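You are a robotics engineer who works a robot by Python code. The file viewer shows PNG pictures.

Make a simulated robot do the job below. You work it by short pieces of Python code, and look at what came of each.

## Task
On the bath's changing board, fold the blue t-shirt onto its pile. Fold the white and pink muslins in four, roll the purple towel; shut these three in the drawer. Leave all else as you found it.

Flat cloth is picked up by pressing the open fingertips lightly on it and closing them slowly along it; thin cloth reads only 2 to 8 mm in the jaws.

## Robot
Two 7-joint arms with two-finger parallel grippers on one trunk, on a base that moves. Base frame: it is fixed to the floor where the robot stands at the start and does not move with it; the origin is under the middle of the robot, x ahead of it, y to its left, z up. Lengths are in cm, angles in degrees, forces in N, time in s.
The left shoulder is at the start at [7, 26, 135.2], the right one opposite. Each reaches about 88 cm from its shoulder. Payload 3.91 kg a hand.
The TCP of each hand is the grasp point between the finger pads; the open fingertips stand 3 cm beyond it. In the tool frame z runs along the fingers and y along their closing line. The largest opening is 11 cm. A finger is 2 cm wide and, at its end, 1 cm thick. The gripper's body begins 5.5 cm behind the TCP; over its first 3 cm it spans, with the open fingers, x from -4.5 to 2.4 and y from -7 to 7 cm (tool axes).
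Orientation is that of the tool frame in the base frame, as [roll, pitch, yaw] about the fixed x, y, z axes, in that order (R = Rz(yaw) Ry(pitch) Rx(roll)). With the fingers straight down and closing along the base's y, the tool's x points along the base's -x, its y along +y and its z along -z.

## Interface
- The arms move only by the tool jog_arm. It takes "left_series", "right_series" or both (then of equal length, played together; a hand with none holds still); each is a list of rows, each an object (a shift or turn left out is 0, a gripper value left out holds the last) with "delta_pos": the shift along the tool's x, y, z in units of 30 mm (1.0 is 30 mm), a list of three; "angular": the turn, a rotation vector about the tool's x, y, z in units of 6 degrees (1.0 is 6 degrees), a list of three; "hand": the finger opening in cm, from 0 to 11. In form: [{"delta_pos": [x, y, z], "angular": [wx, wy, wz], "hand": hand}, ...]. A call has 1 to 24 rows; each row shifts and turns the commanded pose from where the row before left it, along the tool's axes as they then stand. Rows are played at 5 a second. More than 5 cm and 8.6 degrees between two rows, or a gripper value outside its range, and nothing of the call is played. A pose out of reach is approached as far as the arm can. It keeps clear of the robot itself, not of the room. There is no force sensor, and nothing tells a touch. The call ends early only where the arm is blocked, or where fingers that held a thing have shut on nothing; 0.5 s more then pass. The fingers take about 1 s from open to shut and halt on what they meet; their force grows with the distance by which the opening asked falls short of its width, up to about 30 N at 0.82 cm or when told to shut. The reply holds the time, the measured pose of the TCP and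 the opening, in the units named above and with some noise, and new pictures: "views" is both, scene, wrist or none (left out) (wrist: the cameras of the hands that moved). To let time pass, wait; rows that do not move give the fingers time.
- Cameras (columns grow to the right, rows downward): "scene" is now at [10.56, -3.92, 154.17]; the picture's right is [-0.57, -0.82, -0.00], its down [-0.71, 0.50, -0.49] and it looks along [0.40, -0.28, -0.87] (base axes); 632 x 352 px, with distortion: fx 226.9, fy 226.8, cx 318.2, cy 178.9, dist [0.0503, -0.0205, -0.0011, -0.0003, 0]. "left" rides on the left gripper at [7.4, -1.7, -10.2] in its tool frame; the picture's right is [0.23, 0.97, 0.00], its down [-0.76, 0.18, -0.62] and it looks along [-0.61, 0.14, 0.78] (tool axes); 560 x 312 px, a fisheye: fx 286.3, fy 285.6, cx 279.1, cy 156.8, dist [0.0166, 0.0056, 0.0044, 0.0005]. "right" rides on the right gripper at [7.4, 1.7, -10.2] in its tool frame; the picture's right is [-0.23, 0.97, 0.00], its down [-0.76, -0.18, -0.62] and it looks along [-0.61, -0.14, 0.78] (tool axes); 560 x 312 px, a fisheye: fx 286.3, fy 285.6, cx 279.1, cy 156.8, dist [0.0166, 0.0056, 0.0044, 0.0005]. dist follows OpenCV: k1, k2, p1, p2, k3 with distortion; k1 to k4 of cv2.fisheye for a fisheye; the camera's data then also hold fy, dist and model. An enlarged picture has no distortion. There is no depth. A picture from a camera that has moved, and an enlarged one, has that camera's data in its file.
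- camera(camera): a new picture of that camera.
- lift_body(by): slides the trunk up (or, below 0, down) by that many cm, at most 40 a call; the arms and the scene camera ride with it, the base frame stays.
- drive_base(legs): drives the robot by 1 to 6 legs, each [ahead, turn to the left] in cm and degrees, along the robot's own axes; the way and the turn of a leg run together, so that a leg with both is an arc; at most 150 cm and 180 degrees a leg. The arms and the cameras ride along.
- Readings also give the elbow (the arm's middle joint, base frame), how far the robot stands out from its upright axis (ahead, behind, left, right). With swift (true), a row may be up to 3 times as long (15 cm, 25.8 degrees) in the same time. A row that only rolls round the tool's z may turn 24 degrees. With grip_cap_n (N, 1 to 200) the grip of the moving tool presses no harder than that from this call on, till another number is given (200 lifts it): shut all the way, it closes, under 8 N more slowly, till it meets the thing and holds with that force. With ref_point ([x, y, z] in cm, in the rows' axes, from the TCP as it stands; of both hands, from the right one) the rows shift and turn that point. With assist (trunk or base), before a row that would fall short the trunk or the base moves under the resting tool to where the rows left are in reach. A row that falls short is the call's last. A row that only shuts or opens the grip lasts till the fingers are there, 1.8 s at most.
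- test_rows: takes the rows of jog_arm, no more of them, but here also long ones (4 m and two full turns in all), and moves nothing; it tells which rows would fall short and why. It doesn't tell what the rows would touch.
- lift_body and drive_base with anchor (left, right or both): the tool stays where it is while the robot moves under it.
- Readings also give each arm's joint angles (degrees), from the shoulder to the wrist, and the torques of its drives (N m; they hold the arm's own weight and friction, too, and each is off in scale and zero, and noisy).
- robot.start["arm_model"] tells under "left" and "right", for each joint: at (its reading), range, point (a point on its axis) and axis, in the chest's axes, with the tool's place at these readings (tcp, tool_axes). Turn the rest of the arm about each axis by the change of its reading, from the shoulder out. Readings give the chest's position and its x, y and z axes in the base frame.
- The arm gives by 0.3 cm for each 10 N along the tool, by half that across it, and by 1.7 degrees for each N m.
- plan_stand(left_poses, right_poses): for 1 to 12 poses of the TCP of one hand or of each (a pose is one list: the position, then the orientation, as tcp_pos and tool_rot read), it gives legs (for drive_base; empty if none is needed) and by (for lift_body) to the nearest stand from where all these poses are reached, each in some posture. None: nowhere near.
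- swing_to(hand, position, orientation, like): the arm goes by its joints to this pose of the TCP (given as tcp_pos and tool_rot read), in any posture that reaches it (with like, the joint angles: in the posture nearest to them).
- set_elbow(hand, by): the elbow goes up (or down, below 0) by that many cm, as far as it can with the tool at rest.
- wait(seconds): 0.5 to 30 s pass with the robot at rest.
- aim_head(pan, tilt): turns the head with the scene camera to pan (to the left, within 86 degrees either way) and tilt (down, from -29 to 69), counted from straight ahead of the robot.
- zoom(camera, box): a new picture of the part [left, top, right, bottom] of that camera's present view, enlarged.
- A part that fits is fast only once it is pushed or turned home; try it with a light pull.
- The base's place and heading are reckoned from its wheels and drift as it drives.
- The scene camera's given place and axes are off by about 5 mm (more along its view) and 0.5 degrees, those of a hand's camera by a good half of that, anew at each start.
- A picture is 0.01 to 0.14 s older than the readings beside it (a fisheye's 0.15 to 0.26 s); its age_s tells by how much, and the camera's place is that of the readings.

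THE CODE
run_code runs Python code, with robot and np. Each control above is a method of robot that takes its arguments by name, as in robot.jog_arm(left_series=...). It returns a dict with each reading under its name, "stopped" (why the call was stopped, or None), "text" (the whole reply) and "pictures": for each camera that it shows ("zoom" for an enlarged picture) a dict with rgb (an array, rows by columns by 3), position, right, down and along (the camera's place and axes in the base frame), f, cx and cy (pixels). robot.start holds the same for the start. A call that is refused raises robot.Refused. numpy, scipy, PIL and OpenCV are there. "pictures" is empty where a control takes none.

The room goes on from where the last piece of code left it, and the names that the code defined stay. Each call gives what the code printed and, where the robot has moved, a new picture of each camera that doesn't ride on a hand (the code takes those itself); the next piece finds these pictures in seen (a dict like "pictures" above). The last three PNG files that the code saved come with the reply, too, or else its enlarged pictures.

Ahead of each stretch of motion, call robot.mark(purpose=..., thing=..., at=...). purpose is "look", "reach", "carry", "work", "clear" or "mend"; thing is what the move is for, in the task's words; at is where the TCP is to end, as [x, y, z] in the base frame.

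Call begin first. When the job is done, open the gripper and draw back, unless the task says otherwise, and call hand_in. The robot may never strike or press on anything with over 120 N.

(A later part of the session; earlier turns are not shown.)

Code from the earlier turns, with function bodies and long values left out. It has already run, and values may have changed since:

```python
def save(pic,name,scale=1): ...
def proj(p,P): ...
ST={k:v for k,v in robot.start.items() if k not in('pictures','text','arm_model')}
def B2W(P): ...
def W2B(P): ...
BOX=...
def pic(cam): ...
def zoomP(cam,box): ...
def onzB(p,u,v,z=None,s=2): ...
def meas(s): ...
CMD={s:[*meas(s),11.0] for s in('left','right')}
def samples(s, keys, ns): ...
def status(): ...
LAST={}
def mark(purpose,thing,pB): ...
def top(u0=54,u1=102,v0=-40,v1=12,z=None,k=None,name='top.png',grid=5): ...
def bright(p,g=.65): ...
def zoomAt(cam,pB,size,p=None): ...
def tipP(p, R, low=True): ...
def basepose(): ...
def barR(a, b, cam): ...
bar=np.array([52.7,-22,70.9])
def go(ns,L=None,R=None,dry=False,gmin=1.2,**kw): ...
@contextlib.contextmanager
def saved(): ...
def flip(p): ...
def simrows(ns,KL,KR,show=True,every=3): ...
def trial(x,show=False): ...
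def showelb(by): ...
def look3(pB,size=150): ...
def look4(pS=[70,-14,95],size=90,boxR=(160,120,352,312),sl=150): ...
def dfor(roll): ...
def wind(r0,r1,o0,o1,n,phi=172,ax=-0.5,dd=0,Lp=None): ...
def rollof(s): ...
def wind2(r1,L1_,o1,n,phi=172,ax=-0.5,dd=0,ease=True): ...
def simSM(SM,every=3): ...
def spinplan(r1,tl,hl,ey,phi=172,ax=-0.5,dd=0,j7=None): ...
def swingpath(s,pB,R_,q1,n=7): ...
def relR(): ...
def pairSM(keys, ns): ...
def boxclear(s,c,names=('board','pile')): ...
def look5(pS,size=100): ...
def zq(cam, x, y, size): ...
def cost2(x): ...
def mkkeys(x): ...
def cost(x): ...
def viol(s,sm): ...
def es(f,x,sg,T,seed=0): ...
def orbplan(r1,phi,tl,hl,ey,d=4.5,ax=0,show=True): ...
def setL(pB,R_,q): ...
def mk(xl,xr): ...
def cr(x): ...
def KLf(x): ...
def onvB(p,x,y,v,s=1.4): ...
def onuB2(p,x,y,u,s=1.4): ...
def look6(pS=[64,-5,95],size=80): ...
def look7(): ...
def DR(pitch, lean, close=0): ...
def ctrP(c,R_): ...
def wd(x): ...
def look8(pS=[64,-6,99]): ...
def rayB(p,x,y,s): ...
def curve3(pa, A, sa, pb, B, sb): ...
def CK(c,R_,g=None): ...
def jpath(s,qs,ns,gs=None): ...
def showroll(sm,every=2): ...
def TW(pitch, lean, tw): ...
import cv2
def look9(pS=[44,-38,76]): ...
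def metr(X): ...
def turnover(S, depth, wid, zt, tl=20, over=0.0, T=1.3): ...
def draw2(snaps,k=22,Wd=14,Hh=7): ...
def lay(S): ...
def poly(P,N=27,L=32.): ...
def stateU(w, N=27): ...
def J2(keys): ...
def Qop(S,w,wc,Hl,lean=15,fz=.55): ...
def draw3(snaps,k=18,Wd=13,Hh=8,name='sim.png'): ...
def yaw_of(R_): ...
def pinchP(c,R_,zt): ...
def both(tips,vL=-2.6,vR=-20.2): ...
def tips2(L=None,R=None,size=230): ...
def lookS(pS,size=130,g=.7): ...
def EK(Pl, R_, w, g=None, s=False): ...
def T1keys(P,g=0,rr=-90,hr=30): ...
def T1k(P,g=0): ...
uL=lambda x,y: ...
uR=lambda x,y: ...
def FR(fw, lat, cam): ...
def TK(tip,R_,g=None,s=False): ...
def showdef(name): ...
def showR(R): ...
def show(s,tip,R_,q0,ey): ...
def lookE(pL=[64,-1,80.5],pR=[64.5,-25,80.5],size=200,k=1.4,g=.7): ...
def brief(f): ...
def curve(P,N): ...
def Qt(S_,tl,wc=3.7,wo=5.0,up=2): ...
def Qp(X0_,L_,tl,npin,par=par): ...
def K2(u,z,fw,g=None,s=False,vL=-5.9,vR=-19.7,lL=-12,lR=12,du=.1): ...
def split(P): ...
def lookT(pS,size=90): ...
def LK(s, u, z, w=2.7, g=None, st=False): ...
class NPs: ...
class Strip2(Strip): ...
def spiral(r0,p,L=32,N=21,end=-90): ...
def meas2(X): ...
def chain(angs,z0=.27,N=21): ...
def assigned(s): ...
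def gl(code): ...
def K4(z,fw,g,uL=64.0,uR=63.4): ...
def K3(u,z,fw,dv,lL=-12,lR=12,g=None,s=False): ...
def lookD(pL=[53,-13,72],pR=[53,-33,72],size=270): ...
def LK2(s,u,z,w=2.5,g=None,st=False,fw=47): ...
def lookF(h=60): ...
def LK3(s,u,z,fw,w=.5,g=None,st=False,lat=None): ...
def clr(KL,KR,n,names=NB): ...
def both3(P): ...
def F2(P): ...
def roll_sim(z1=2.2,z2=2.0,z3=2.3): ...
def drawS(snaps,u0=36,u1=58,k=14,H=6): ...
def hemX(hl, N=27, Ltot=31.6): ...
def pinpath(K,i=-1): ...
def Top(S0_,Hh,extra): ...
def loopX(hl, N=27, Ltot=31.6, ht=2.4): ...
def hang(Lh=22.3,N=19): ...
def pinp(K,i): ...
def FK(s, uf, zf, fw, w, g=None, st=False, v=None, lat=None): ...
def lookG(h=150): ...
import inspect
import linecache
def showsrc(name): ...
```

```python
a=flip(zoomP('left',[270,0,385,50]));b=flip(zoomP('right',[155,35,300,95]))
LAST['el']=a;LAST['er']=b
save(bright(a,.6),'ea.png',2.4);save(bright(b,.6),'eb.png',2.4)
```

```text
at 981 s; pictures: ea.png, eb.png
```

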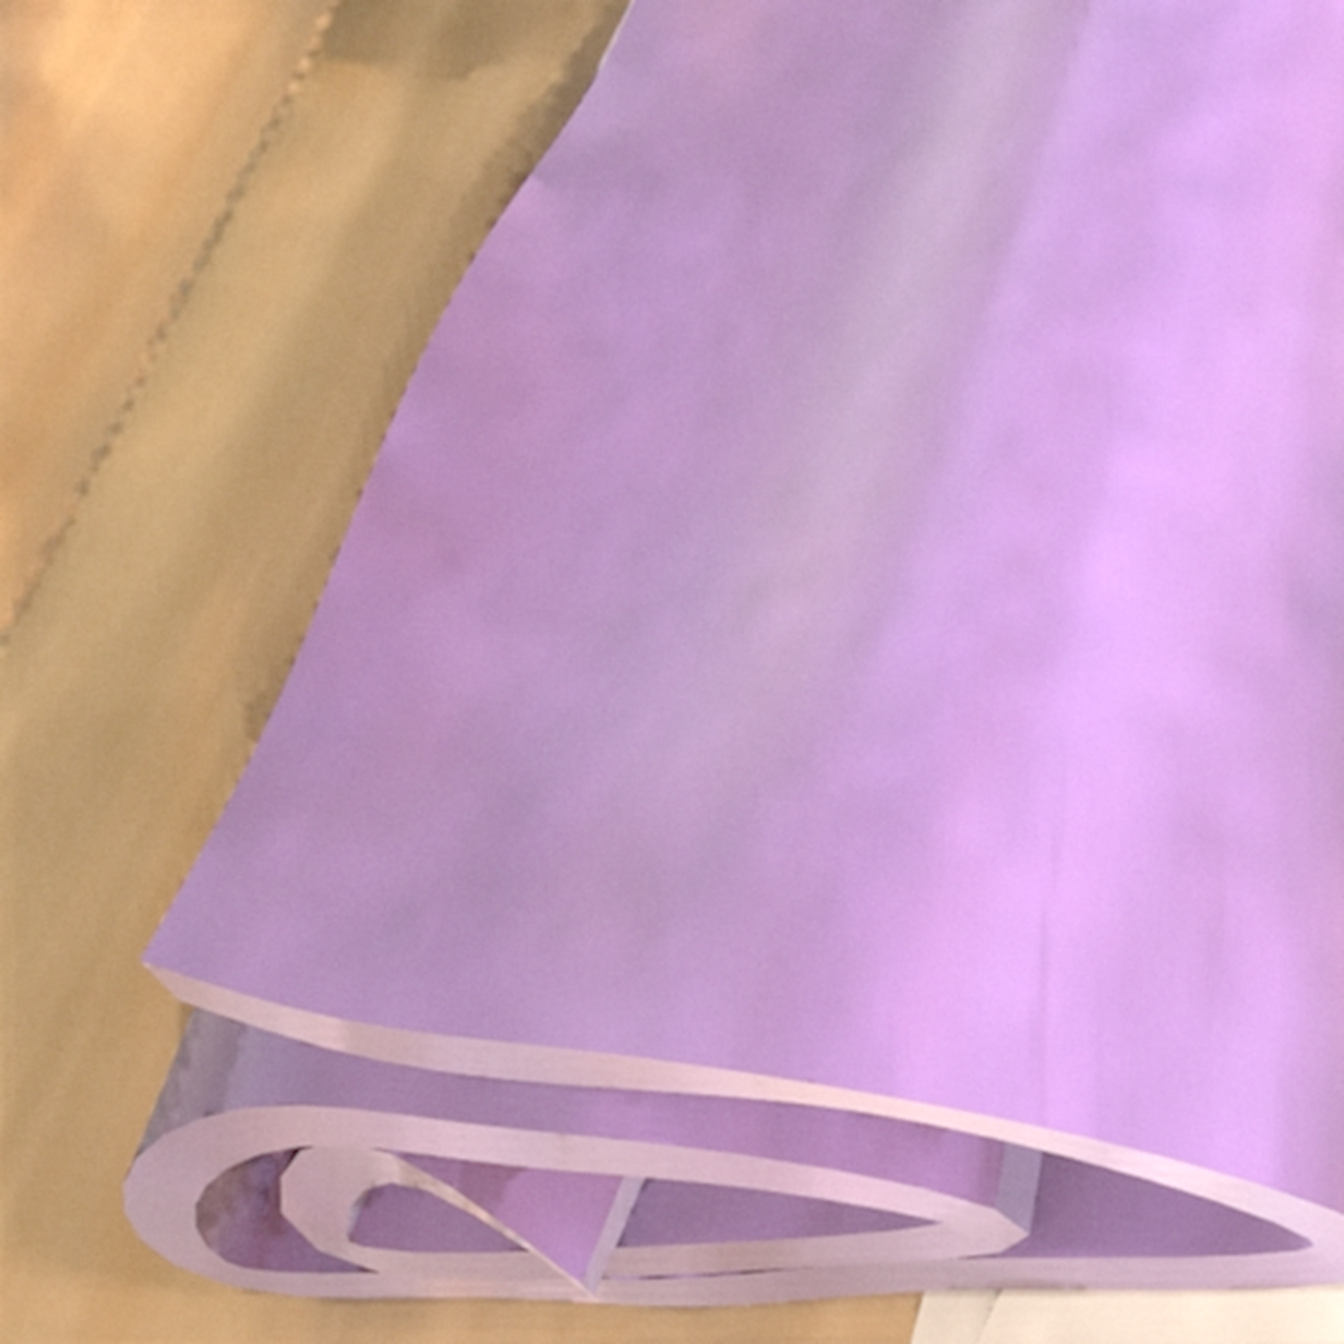

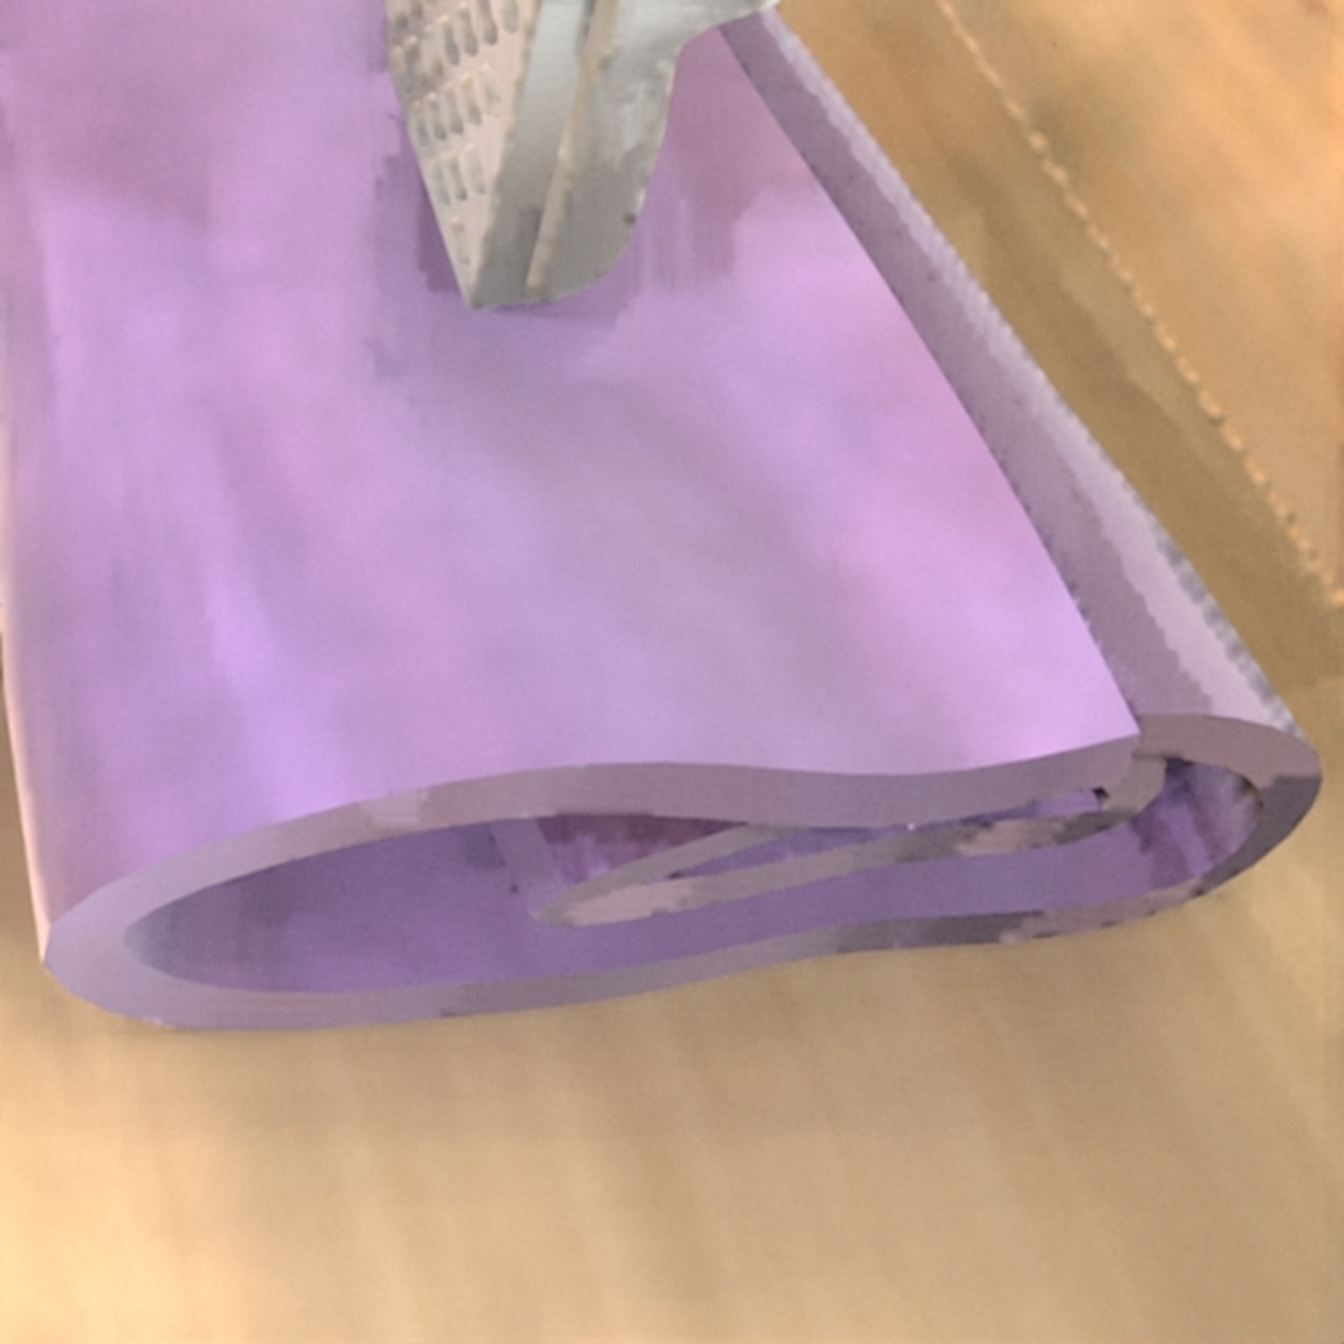

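```python
for n in ['simbase','simrows','boxclear','clear','spheres','eyof','solve','swingpath','handsweep','basepose','status','mark','_go','tipP','samples','resync','upd']:
    showsrc(n)
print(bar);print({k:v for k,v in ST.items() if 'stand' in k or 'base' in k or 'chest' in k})
```

```text
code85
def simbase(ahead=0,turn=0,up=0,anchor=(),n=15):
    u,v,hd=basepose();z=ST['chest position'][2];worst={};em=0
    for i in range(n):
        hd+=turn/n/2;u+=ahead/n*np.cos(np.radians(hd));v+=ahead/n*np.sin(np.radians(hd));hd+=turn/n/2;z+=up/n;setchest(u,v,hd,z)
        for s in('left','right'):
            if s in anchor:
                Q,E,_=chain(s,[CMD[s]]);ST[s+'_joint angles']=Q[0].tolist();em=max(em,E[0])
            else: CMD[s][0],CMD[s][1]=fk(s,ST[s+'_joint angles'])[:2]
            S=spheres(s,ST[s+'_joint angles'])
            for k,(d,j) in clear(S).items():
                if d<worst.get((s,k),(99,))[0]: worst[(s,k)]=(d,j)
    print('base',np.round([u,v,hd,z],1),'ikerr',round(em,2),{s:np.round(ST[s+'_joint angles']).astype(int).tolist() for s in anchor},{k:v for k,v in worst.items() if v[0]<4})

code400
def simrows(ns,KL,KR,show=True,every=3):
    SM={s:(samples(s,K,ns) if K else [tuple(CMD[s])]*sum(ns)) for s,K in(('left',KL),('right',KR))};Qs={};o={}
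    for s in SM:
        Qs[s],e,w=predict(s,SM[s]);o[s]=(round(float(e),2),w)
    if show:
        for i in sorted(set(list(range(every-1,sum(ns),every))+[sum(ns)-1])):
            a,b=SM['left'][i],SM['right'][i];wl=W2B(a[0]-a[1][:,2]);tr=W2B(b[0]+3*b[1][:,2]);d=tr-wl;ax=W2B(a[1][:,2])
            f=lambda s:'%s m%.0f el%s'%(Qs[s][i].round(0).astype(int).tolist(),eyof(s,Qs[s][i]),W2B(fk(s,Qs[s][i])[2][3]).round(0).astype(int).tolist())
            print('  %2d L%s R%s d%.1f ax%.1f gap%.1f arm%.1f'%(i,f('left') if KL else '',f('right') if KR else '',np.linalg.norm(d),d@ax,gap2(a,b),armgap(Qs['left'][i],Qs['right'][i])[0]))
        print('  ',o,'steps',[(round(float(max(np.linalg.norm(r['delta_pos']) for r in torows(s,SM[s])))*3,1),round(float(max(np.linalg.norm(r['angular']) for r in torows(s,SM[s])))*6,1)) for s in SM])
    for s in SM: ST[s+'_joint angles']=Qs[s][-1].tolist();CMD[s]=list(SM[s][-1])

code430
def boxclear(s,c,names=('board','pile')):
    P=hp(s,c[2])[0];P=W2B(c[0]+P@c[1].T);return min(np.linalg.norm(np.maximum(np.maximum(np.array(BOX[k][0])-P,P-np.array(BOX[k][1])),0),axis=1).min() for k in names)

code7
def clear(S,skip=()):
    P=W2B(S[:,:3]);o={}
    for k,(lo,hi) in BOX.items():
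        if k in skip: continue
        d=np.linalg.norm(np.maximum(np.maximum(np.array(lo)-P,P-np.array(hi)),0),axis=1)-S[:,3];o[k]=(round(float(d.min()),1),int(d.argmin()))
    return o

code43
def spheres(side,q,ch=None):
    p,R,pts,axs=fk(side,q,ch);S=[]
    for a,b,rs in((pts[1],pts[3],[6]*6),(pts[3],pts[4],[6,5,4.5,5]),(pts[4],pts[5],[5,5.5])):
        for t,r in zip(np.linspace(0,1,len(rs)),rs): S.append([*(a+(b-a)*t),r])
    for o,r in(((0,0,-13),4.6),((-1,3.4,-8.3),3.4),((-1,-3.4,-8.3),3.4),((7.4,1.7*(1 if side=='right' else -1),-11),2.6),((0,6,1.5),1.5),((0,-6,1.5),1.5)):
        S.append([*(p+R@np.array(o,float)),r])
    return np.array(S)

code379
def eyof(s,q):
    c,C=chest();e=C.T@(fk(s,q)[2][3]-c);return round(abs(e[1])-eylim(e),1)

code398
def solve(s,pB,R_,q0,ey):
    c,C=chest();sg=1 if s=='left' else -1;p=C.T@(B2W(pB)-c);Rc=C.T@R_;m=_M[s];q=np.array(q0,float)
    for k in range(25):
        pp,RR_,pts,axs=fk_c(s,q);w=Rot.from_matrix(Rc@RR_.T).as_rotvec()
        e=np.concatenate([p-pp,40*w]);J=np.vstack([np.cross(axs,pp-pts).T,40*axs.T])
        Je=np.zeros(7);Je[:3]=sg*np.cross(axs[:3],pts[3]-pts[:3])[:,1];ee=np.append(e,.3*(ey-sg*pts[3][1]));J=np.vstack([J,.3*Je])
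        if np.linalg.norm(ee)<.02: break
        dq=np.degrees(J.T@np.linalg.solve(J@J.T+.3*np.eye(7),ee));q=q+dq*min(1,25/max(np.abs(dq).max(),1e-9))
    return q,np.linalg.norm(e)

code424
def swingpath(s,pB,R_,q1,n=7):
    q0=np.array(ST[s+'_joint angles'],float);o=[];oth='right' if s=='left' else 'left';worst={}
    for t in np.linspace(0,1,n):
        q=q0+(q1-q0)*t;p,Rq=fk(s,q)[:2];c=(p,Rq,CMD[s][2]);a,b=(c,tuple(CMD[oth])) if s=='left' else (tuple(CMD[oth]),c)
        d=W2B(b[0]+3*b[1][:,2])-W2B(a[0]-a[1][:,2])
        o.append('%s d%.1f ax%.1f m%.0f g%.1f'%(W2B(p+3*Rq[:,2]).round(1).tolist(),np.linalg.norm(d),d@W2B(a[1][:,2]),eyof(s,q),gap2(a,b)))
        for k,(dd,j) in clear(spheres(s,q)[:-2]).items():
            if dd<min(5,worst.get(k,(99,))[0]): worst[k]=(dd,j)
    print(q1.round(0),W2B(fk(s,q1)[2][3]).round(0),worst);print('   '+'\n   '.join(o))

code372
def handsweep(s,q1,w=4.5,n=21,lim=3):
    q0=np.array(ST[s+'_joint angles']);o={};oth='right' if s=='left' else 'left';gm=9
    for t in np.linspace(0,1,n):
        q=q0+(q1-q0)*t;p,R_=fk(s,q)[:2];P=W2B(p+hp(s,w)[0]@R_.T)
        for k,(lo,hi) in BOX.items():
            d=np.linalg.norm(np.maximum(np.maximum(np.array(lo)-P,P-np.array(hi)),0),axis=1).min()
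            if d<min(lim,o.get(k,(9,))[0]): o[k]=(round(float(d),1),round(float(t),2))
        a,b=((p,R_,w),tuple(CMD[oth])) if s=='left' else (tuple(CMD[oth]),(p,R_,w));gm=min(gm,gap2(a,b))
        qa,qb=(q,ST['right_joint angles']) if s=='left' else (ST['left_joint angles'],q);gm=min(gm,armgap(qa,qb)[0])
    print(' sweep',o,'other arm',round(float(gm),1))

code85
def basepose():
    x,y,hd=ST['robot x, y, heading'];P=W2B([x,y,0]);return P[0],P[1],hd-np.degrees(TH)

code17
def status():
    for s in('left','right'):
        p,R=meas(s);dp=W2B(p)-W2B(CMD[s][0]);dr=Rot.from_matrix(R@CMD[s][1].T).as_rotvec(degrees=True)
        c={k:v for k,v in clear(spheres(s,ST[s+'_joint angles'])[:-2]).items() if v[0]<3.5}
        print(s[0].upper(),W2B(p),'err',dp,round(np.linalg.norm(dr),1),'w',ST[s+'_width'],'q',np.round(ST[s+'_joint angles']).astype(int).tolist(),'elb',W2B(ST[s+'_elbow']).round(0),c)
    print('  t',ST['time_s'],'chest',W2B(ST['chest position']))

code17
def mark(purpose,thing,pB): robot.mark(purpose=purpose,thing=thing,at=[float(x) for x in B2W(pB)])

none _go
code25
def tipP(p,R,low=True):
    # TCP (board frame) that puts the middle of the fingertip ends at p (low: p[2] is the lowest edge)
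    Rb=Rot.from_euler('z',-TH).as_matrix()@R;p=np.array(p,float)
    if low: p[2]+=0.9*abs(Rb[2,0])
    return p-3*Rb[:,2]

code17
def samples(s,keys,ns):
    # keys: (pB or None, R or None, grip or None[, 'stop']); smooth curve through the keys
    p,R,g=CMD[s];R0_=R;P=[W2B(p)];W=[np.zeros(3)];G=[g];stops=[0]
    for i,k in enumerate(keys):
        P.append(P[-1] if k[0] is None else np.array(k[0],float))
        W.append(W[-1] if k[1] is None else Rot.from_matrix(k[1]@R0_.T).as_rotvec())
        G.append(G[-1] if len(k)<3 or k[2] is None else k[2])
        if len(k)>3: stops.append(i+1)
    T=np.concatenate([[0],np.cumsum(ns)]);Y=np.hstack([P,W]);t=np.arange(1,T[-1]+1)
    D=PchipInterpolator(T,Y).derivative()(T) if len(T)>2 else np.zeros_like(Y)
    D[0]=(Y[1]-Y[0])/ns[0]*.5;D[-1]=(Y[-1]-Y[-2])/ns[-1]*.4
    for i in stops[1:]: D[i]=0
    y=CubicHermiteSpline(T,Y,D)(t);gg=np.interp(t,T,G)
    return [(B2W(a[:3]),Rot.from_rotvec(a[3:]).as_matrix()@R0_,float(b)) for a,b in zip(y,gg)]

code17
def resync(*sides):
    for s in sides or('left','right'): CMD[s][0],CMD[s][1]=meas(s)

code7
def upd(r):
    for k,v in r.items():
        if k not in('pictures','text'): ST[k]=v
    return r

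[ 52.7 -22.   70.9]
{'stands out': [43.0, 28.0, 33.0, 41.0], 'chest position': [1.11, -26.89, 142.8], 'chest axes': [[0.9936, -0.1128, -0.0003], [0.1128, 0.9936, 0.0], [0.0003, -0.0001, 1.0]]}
at 981 s; pictures: none, as the robot has not moved
```

```python
print(basepose(),BOX)
def onb(du,a,b=20,d=1.5,v=-23.5):
    R_=barR(a,b,-1);return tipP(np.array([bar[0]+du,v,bar[2]])+d*W2B(R_[:,2]),R_,False),R_
KL=[FK('left',49.0,76.5,30,3.4,3.4),TK([45,-10,84],FR(30,-10,1),3.4),TK([43,-3,90],FR(32,-10,1),3.4)]
KR=[FK('right',51.0,73.2,24,3.5,3.5,v=-31.6),TK([42,-31,82],FR(18,15,-1),3.0),(*onb(-28.1,6,22,-9),2.7)]
n=[3,5,7]
clr(KL,KR,n)
with saved():
    simrows(n,KL,KR,every=3)
    K2_=[(*onb(-28.1,6,22),2.7)]
    simrows([5],None,K2_,every=5)
    K3_=[(*onb(-16,28),0),(*onb(-3,52),0),(*onb(0,52),0)]
    simrows([7,8,3],None,K3_,every=3)
go(n,L=KL,R=KR,dry=True)
```

```text
(np.float64(8.581885576637006), np.float64(-25.237831522329916), np.float64(9.799999999999999)) {'wall': ([41, 11.8, 0], [200, 28, 250]), 'post': ([52.4, -58.5, 0], [56, -54.8, 250]), 'glass': ([56, -58, 0], [100, -54.3, 250]), 'board': ([54.7, -53.5, 77], [120, 11.5, 79.7]), 'pile': ([75.5, -45, 79], [92.5, -26, 88]), 'shelf': ([91, 0.5, 99], [135, 12, 104.5]), 'rail': ([120, -54, 79], [122, 12, 85]), 'bottles': ([93, 3, 99], [115, 12, 121]), 'dfront': ([28, -47.6, 65], [30.7, 6, 76.5]), 'dleft': ([30, 2.6, 65], [56, 3.9, 75.3]), 'dright': ([30, -45.5, 65], [56, -44.2, 75.3]), 'dfloor': ([30, -45, 64], [62, 3.5, 68.0]), 'bath': ([55.7, -53.5, 0], [120, 11.5, 64])}
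left [4.4, 4.6, 4.8, 5.2, 6.2, 7.4, 8.8, 10.0, 11.1, 12.1, 13.1, 13.3, 13.5, 13.7, 13.9]
right [1.9, 2.6, 2.9, 3.4, 4.6, 6.6, 8.7, 9.6, 7.9, 6.2, 4.6, 4.1, 3.3, 2.9, 3.2]
   2 L[-5, 2, -39, 81, 11, -45, -73] m6 el[11, 0, 105] R[0, 16, -48, 81, 6, -47, -37] m14 el[23, -58, 106] d17.6 ax9.9 gap8.0 arm10.8
   5 L[-8, 7, -37, 96, 9, -55, -74] m9 el[8, 3, 105] R[-5, 20, -45, 101, 3, -60, -35] m17 el[20, -61, 106] d19.6 ax7.7 gap8.0 arm13.7
   8 L[-12, 11, -30, 109, 0, -62, -70] m12 el[5, 6, 106] R[-12, 20, -43, 110, -3, -65, -32] m18 el[16, -62, 107] d23.6 ax7.7 gap8.0 arm17.9
  11 L[-15, 13, -21, 116, -15, -64, -62] m14 el[3, 7, 106] R[-19, 20, -48, 110, 1, -61, -32] m17 el[12, -62, 108] d28.5 ax7.3 gap8.0 arm20.4
  14 L[-16, 14, -14, 120, -29, -64, -52] m15 el[2, 8, 107] R[-23, 19, -52, 108, 4, -57, -33] m16 el[9, -62, 109] d33.1 ax6.5 gap8.0 arm23.2
   {'left': (0.01, {}), 'right': (0.0, {'board': (2.9, 14)})} steps [(2.6, 0.4), (3.2, 2.5)]
   4 L R[-16, 10, -52, 82, 2, -42, -32] m10 el[12, -55, 106] d35.4 ax14.6 gap8.0 arm23.2
   {'left': (0.0, {}), 'right': (0.0, {'dfront': (0.9, 14)})} steps [(0.0, 0.0), (2.7, 0.0)]
   2 L R[-14, 10, -55, 80, 10, -38, -37] m10 el[13, -55, 106] d33.5 ax17.0 gap8.0 arm22.4
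   5 L R[-10, 9, -58, 75, 20, -32, -43] m9 el[16, -54, 105] d31.9 ax20.1 gap8.0 arm21.8
   8 L R[-6, 7, -59, 68, 26, -23, -46] m8 el[18, -52, 105] d31.3 ax22.9 gap8.0 arm21.8
  11 L R[-2, 3, -60, 56, 32, -10, -47] m6 el[20, -49, 105] d31.7 ax25.6 gap8.0 arm22.5
  14 L R[3, 0, -59, 46, 33, -2, -45] m4 el[23, -47, 105] d32.6 ax27.8 gap8.0 arm23.1
  17 L R[6, 0, -58, 43, 30, -2, -44] m3 el[25, -46, 105] d33.7 ax29.4 gap8.0 arm23.2
   {'left': (0.0, {}), 'right': (0.01, {'dfront': (-2.6, 13), 'dfloor': (2.7, 13)})} steps [(0.0, 0.0), (1.9, 4.0)]
rows 15 max step 3.2 cm 2.5 deg
  left q [-16, 14, -14, 120, -29, -64, -52] ikerr 0.01 dq 6 maxJ5 29 elb [  2.   8. 107.] {}
  right q [-23, 19, -52, 108, 4, -57, -33] ikerr 0.00 dq 7 maxJ5 6 elb [  9. -62. 109.] {'board': (2.9, 14)}
  test: every row is in reach
at 981 s; pictures: scene
```

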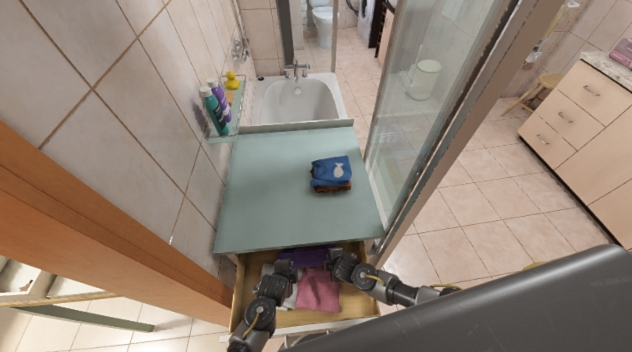

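```python
KL=[FK('left',49.2,76.0,30,3.4,3.4),FK('left',48.0,78.5,30,3.4,3.4,v=-15),TK([45,-9.5,85],FR(30,-10,1),3.4),TK([43,-4,90],FR(32,-10,1),3.4)]
KR=[FK('right',51.9,72.2,24,3.5,3.5,v=-31.3),FK('right',49.6,76,23,3.4,3.4,v=-31.5),TK([40,-30,82.5],FR(17,15,-1),3.0),(*onb(-28.1,6,22,-9),2.7)]
n=[3,2,4,6]
clr(KL,KR,n)
mark('reach','drawer',onb(-28.1,6,22)[0])
go(n,L=KL,R=KR,quiet=True)
status()
top(18,62,-50,10,z=69.5)
b=flip(pic('right'));LAST['er']=b;save(bright(b,.8),'r.png',2)
```

```text
left [4.4, 4.5, 4.6, 5.2, 6.0, 6.9, 8.1, 9.4, 10.7, 11.8, 12.8, 13.7, 13.9, 14.1, 14.3]
right [1.6, 1.9, 2.5, 2.5, 3.9, 5.5, 7.9, 9.6, 8.5, 7.0, 5.4, 4.6, 3.6, 3.0, 3.2]
L [41.34 -3.53 92.54] err [-0.09  0.03  0.02] 0.2 w 3.4 q [-17, 13, -16, 120, -24, -65, -56] elb [  2.   8. 107.] {}
R [ 23.41 -27.99  81.9 ] err [-0.03  0.   -0.07] 0.2 w 2.85 q [-22, 20, -53, 108, 4, -56, -31] elb [ 10. -62. 108.] {}
  t 984.5 chest [  8.51 -25.5  142.9 ]
L [41.34 -3.53 92.54] err [-0.09  0.03  0.02] 0.2 w 3.4 q [-17, 13, -16, 120, -24, -65, -56] elb [  2.   8. 107.] {}
R [ 23.41 -27.99  81.9 ] err [-0.03  0.   -0.07] 0.2 w 2.85 q [-22, 20, -53, 108, 4, -56, -31] elb [ 10. -62. 108.] {}
  t 984.5 chest [  8.51 -25.5  142.9 ]
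at 984 s; pictures: scene, top.png, r.png
```

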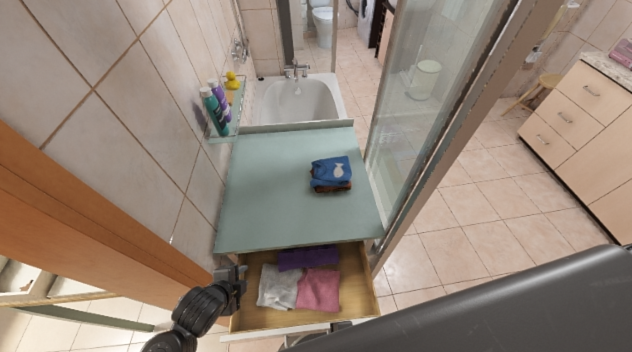

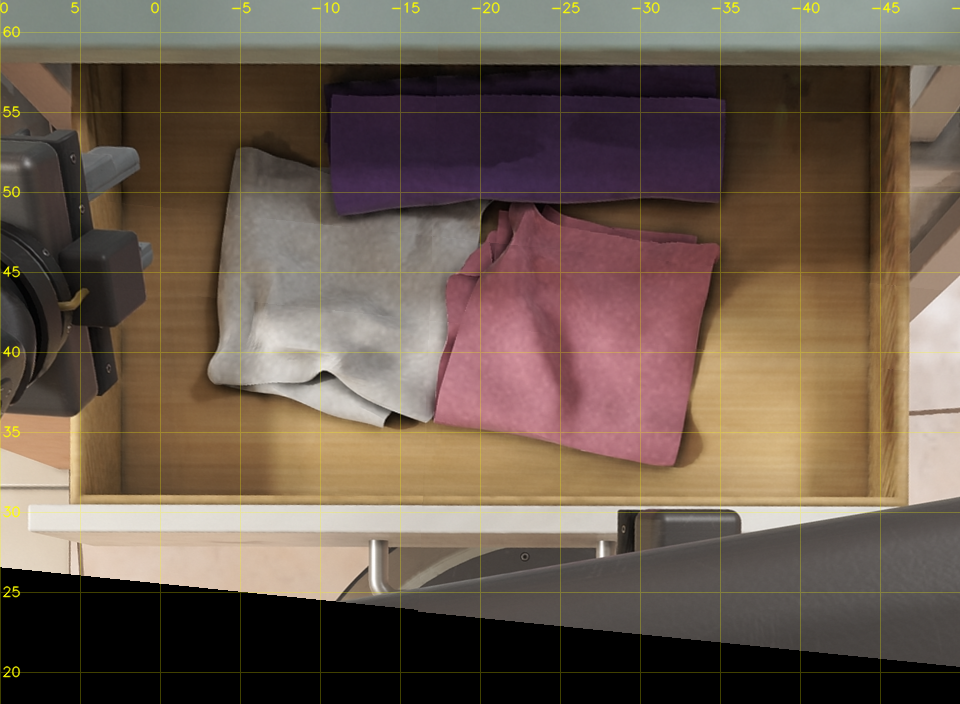

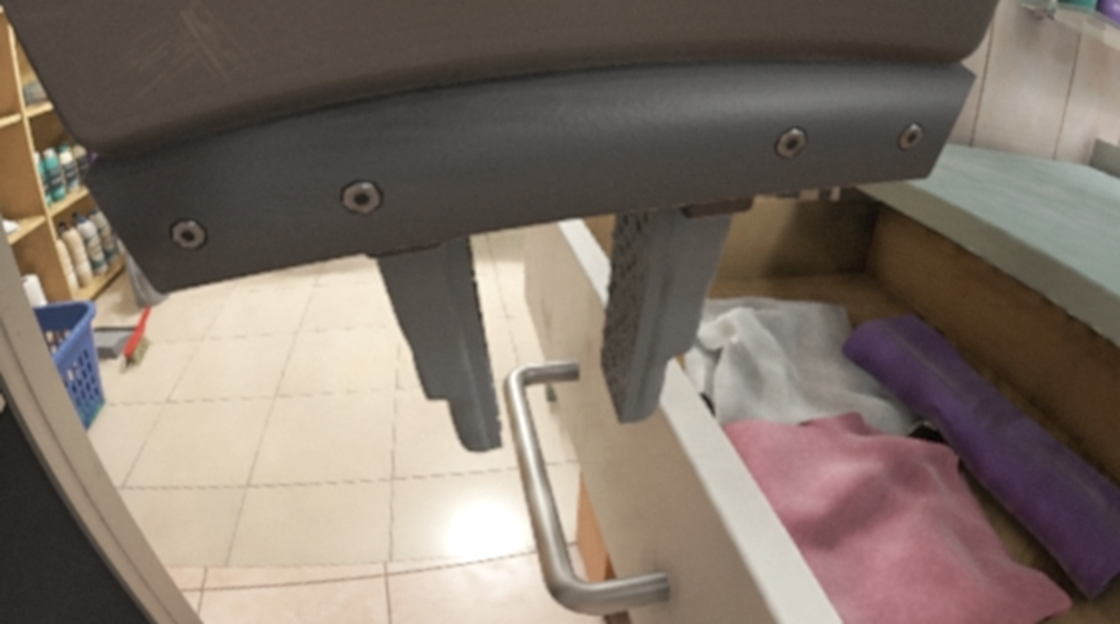

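```python
zr=flip(zoomAt('right',(25,-21.5,70.9),200));LAST['er']=zr
im=cv2.resize(bright(zr,.9),None,fx=1.6,fy=1.6)
for P_,col in(([[24.6,-14.2,70.9],[24.6,-27.6,70.9]],(255,0,0)),([[28,-10,76.5],[28,-30,76.5]],(0,255,0))):
    cv2.polylines(im,[((proj(zr,B2W(P_))+.5)*1.6).astype(np.int32)],False,col,1,cv2.LINE_AA)
from PIL import Image
Image.fromarray(np.ascontiguousarray(im)).save('ea.png')
z2=flip(zoomAt('right',(44,-18,71),200));LAST['e2']=z2;save(bright(z2,.7),'eb.png',1.8)
z3=flip(zoomAt('left',(44,-18,71),260));LAST['e3']=z3;save(bright(z3,.7),'ec.png',1.8)
```

```text
at 984 s; pictures: ea.png, eb.png, ec.png
```

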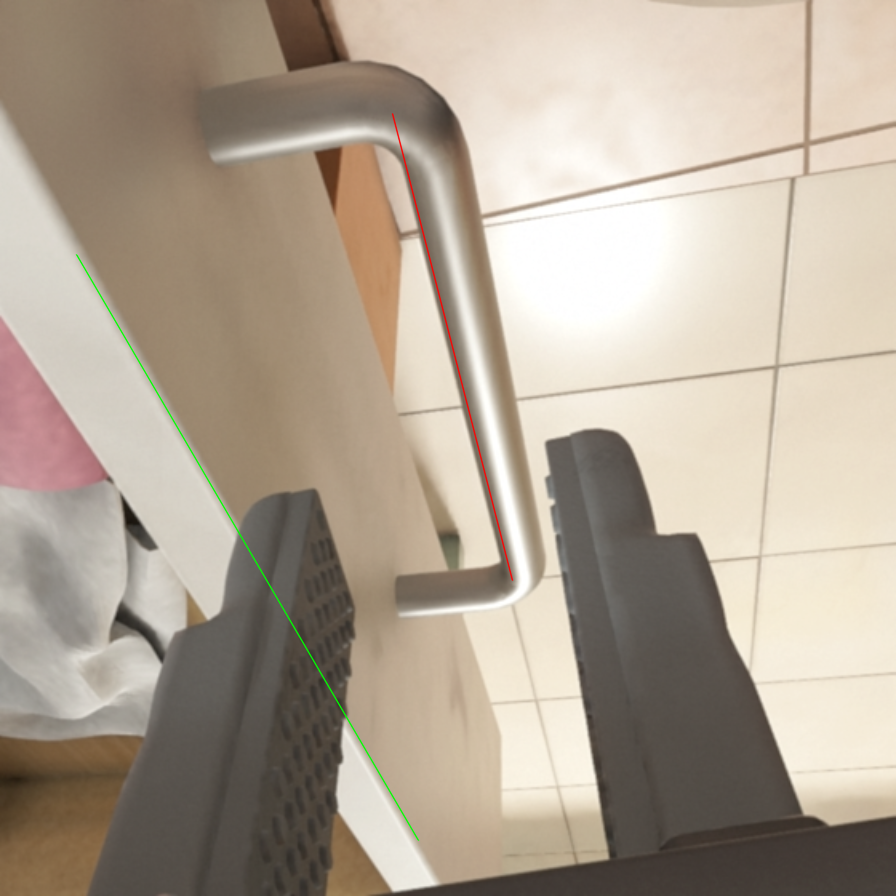

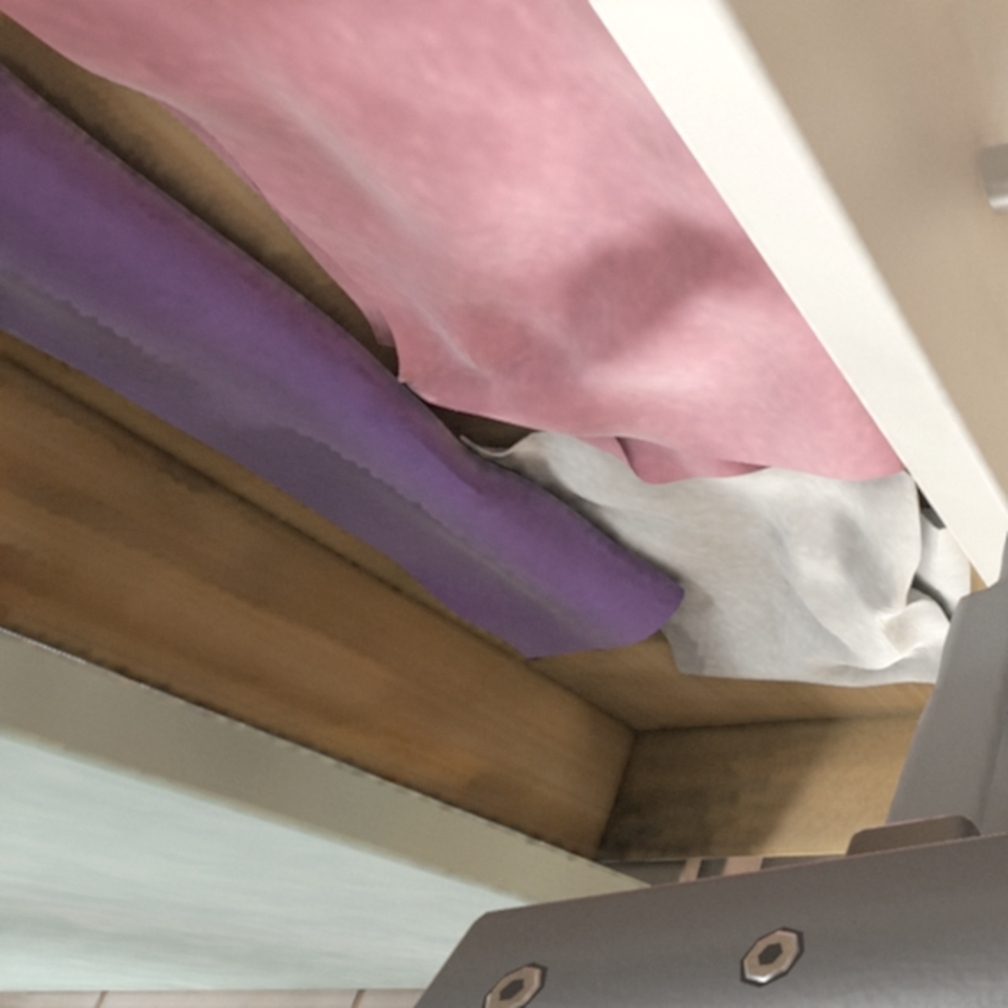

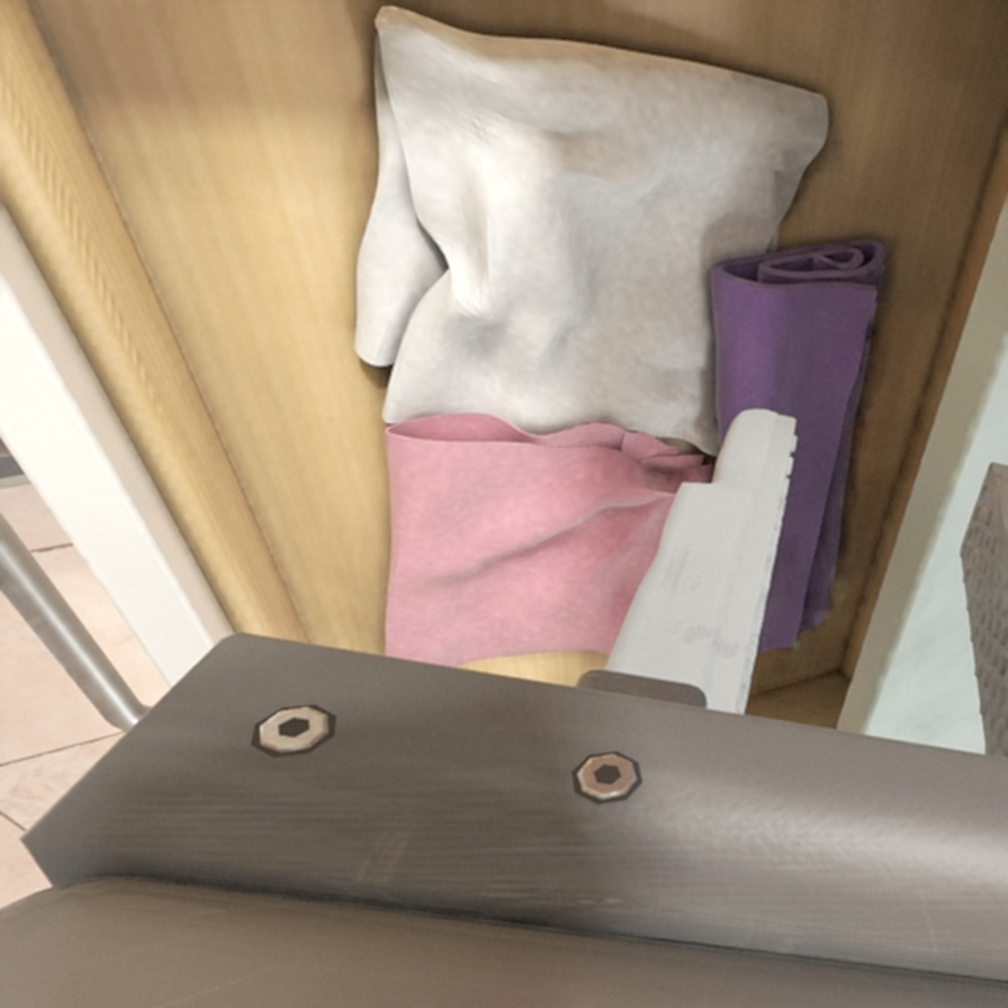

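```python
print([onzB(zr,x,y,70.9,1.6).round(2).tolist() for x,y in[(440,200),(480,370),(515,530)]])
K1=[(*onb(-28.45,6,21),2.7,'s'),(None,None,0),(None,None,0)]
K2_=[(*onb(-17,27,20),0),(*onb(-7,47,20),0),(*onb(-3.5,52,20),0)]
with saved():
    simrows([5,3,1],None,K1,every=9)
    print([round(float(boxclear('right',c,['board'])),1) for c in samples('right',K2_,[8,7,4])][-8:])
    simrows([8,7,4],None,K2_,every=5)
    K3_=[(*onb(0,52,20),0)];print([round(float(boxclear('right',c,['board'])),1) for c in samples('right',K3_,[4])])
mark('reach','drawer',K1[0][0])
go([5,3,1],R=K1,quiet=True,grip_cap_n=25)
print(ST['right_width'],ST['right_joint torques'])
if .5<ST['right_width']<1.5:
    mark('work','drawer',onb(-.3,52)[0])
    go([8,7,4],R=K2_,quiet=True)
    print('lag',(W2B(meas('right')[0])-W2B(CMD['right'][0])).round(2),ST['right_width'],ST['right_joint torques'])
b=flip(pic('right'));LAST['er']=b;save(bright(b,.8),'r.png',2)
top(36,66,-50,10,z=76.5)
```

```text
[[24.15, -25.85, 70.9], [24.15, -21.74, 70.9], [24.21, -16.3, 70.9]]
   8 L R[-16, 10, -54, 81, 4, -43, -31] m10 el[12, -55, 106] d35.0 ax14.2 gap8.0 arm22.1
   {'left': (0.0, {}), 'right': (0.0, {'dfront': (1.0, 14)})} steps [(0.0, 0.0), (2.8, 0.3)]
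[11.7, 10.7, 9.8, 8.9, 8.1, 7.3, 6.6, 6.2]
   4 L R[-11, 10, -58, 78, 16, -37, -38] m10 el[15, -55, 106] d32.3 ax17.8 gap8.0 arm21.2
   9 L R[-6, 8, -61, 69, 26, -25, -44] m9 el[18, -53, 105] d30.7 ax22.0 gap8.0 arm20.9
  14 L R[-1, 3, -62, 55, 33, -10, -45] m6 el[21, -49, 105] d31.1 ax25.6 gap8.0 arm21.7
  18 L R[3, 1, -61, 46, 34, -3, -44] m4 el[23, -47, 105] d31.9 ax27.4 gap8.0 arm22.2
   {'left': (0.0, {}), 'right': (0.0, {'dfront': (-2.8, 13), 'dfloor': (2.7, 13)})} steps [(0.0, 0.0), (1.6, 3.2)]
[5.4, 4.4, 3.3, 2.7]
L [41.42 -3.53 92.48] err [-0.01  0.02 -0.04] 0.2 w 3.4 q [-17, 13, -16, 120, -24, -65, -56] elb [  2.   8. 107.] {}
R [ 24.35 -23.99  72.37] err [0.25 0.05 0.08] 0.7 w 1.17 q [-16, 10, -55, 82, 5, -43, -32] elb [ 12. -55. 106.] {'dfront': (1.1, 14)}
  t 987.4 chest [  8.61 -25.53 142.9 ]
1.17 [-5.05, -4.01, -2.46, 5.95, -1.15, -0.15, 0.46]
rows 19 max step 1.6 cm 3.2 deg
  right q [3, 1, -61, 46, 34, -3, -44] ikerr 0.01 dq 3 maxJ5 34 elb [ 23. -47. 105.] {'dfront': (-2.8, 13), 'dfloor': (2.7, 13)}
  test: every row is in reach
Traceback (most recent call last):
  File "code656", line 14, in <module>
    go([8,7,4],R=K2_,quiet=True)
    ~~^^^^^^^^^^^^^^^^^^^^^^^^^^
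  File "code185", line 8, in go
    return _go(ns,L=L,R=R,dry=dry,**kw)
  File "code17", line 75, in go
    return play(SM,dry,**kw)
  File "code28", line 33, in play
    if bad and not force: raise RuntimeError('NOT PLAYED')
                          ^^^^^^^^^^^^^^^^^^^^^^^^^^^^^^^^
RuntimeError: NOT PLAYED
at 987 s; pictures: scene
```

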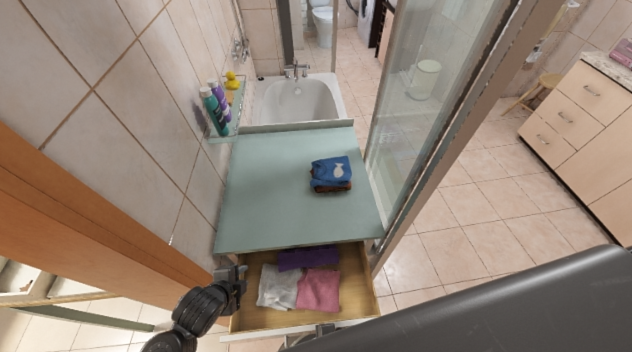

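```python
BOXd={k:BOX.pop(k) for k in('dfront','dleft','dright','dfloor')}
mark('work','drawer',onb(-.1,52)[0])
go([8,7,4],R=K2_,quiet=True)
print('lag',(W2B(meas('right')[0])-W2B(CMD['right'][0])).round(2),ST['right_width'],ST['right_joint torques'])
b=flip(pic('right'));LAST['er']=b;save(bright(b,.8),'r.png',2)
top(36,66,-50,10,z=76.5)
```

```text
L [41.24 -3.53 92.55] err [-0.18  0.02  0.03] 0.2 w 3.4 q [-17, 13, -16, 120, -24, -65, -56] elb [  2.   8. 107.] {}
R [ 47.1  -23.97  71.63] err [-0.99  0.04 -0.14] 1.0 w 1.17 q [2, 1, -61, 47, 34, -4, -44] elb [ 22. -47. 105.] {}
  t 991.6 chest [  8.34 -25.53 142.9 ]
lag [-0.99  0.04 -0.14] 1.17 [16.4, -3.81, 5.79, 8.71, 3.39, 2.3, 0.14]
at 992 s; pictures: scene, r.png, top.png
```

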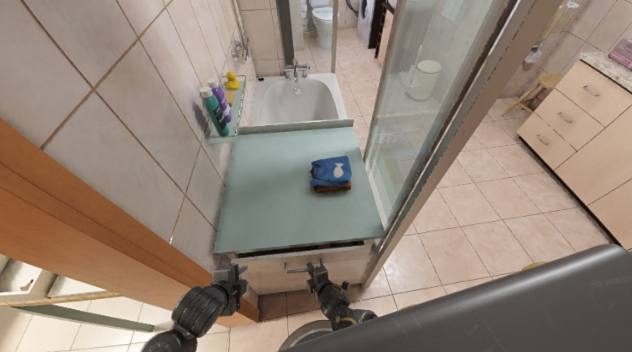

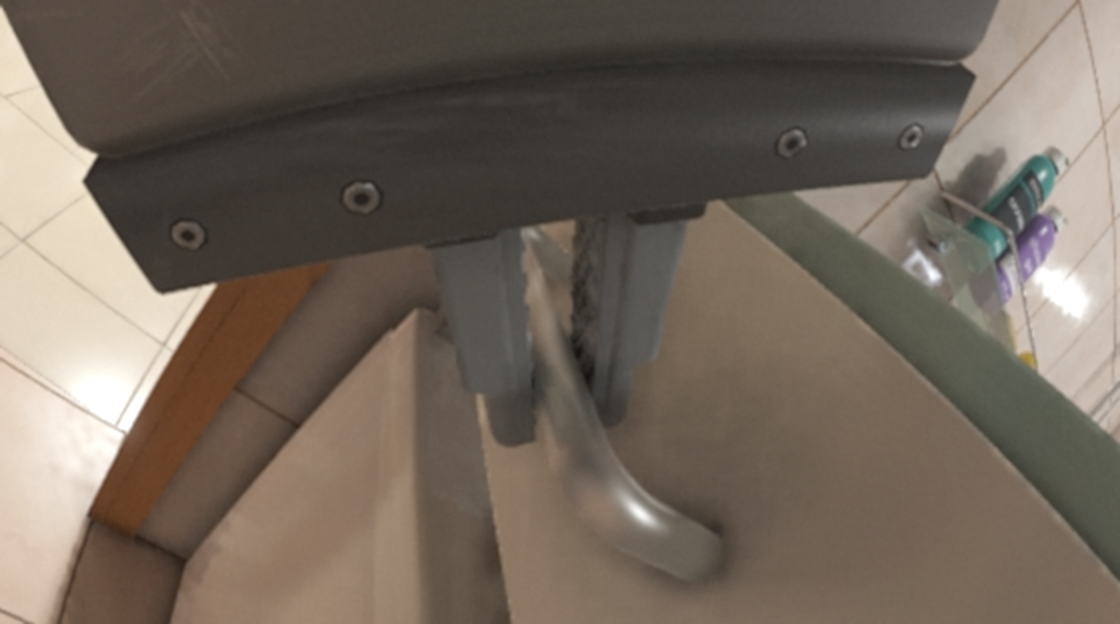

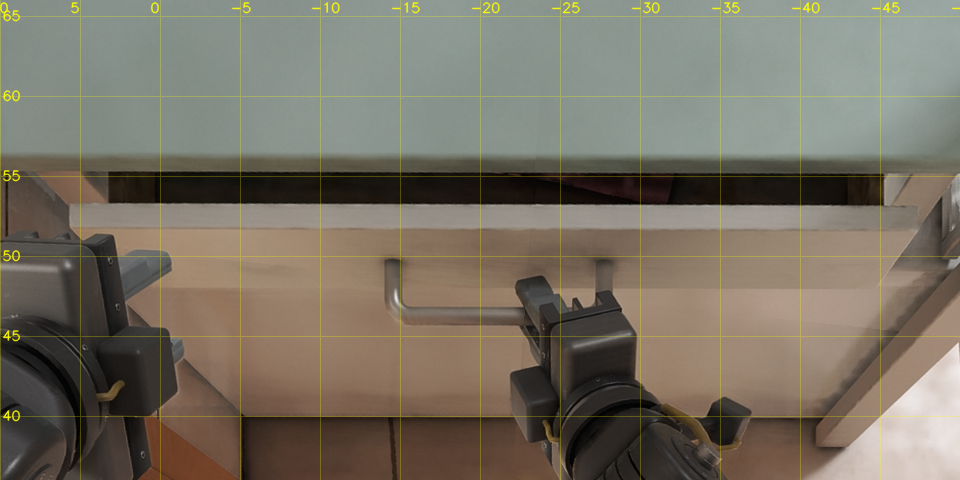

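```python
go([5],R=[(*onb(1.0,52,20),0)],quiet=True)
print('lag',(W2B(meas('right')[0])-W2B(CMD['right'][0])).round(2),ST['right_width'],ST['right_joint torques'])
b=flip(pic('right'));LAST['er']=b;save(bright(b,.8),'r.png',2)
top(36,66,-50,10,z=70.9)
```

```text
L [41.24 -3.51 92.55] err [-0.19  0.04  0.03] 0.2 w 3.4 q [-17, 13, -16, 120, -24, -65, -56] elb [  2.   8. 107.] {}
R [ 51.62 -23.98  71.63] err [-0.97  0.03 -0.14] 0.9 w 1.17 q [7, 0, -59, 42, 30, -2, -42] elb [ 25. -46. 106.] {}
  t 993.0 chest [  8.32 -25.5  142.9 ]
lag [-0.97  0.03 -0.14] 1.17 [18.28, -2.86, 6.01, 7.46, 3.44, 1.76, 0.13]
at 993 s; pictures: scene, r.png, top.png
```

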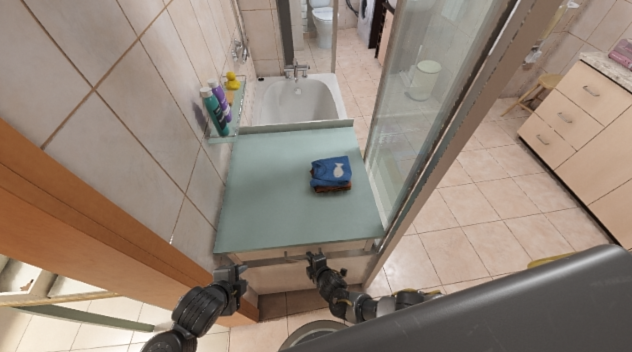

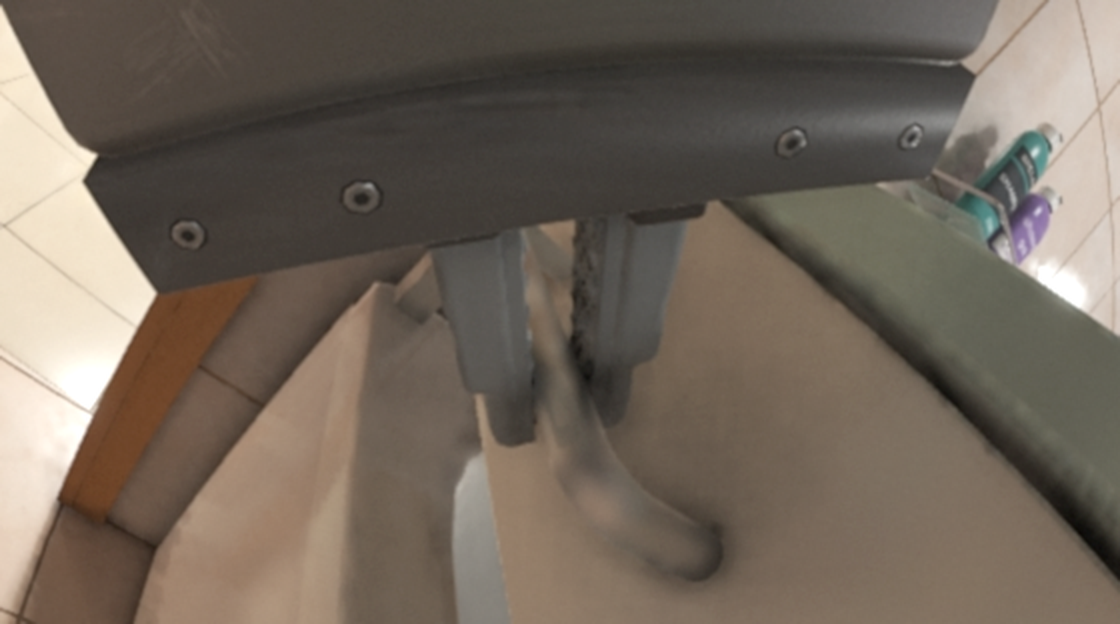

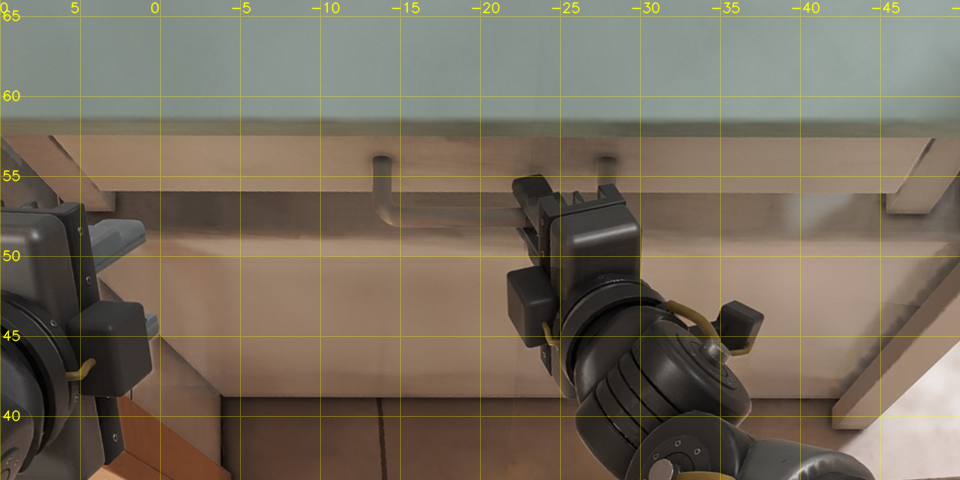

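```python
p0=W2B(meas('right')[0])
go([3],R=[(*onb(1.7,52,20),0)],quiet=True)
print('moved',(W2B(meas('right')[0])-p0).round(2),'lag',(W2B(meas('right')[0])-W2B(CMD['right'][0])).round(2),ST['right_width'],ST['right_joint torques'])
top(36,66,-50,10,z=70.9)
```

```text
L [41.11 -3.55 92.59] err [-0.31  0.01  0.07] 0.3 w 3.4 q [-17, 13, -16, 120, -24, -65, -56] elb [  2.   8. 107.] {}
R [ 51.8  -23.97  71.58] err [-1.49  0.04 -0.19] 1.1 w 1.2 q [7, 0, -59, 41, 29, -2, -42] elb [ 25. -46. 106.] {}
  t 993.8 chest [  8.14 -25.53 142.9 ]
moved [ 0.18  0.01 -0.05] lag [-1.49  0.04 -0.19] 1.2 [24.12, -2.5, 8.09, 8.44, 5.11, 2.36, -0.07]
at 994 s; pictures: scene, top.png
```

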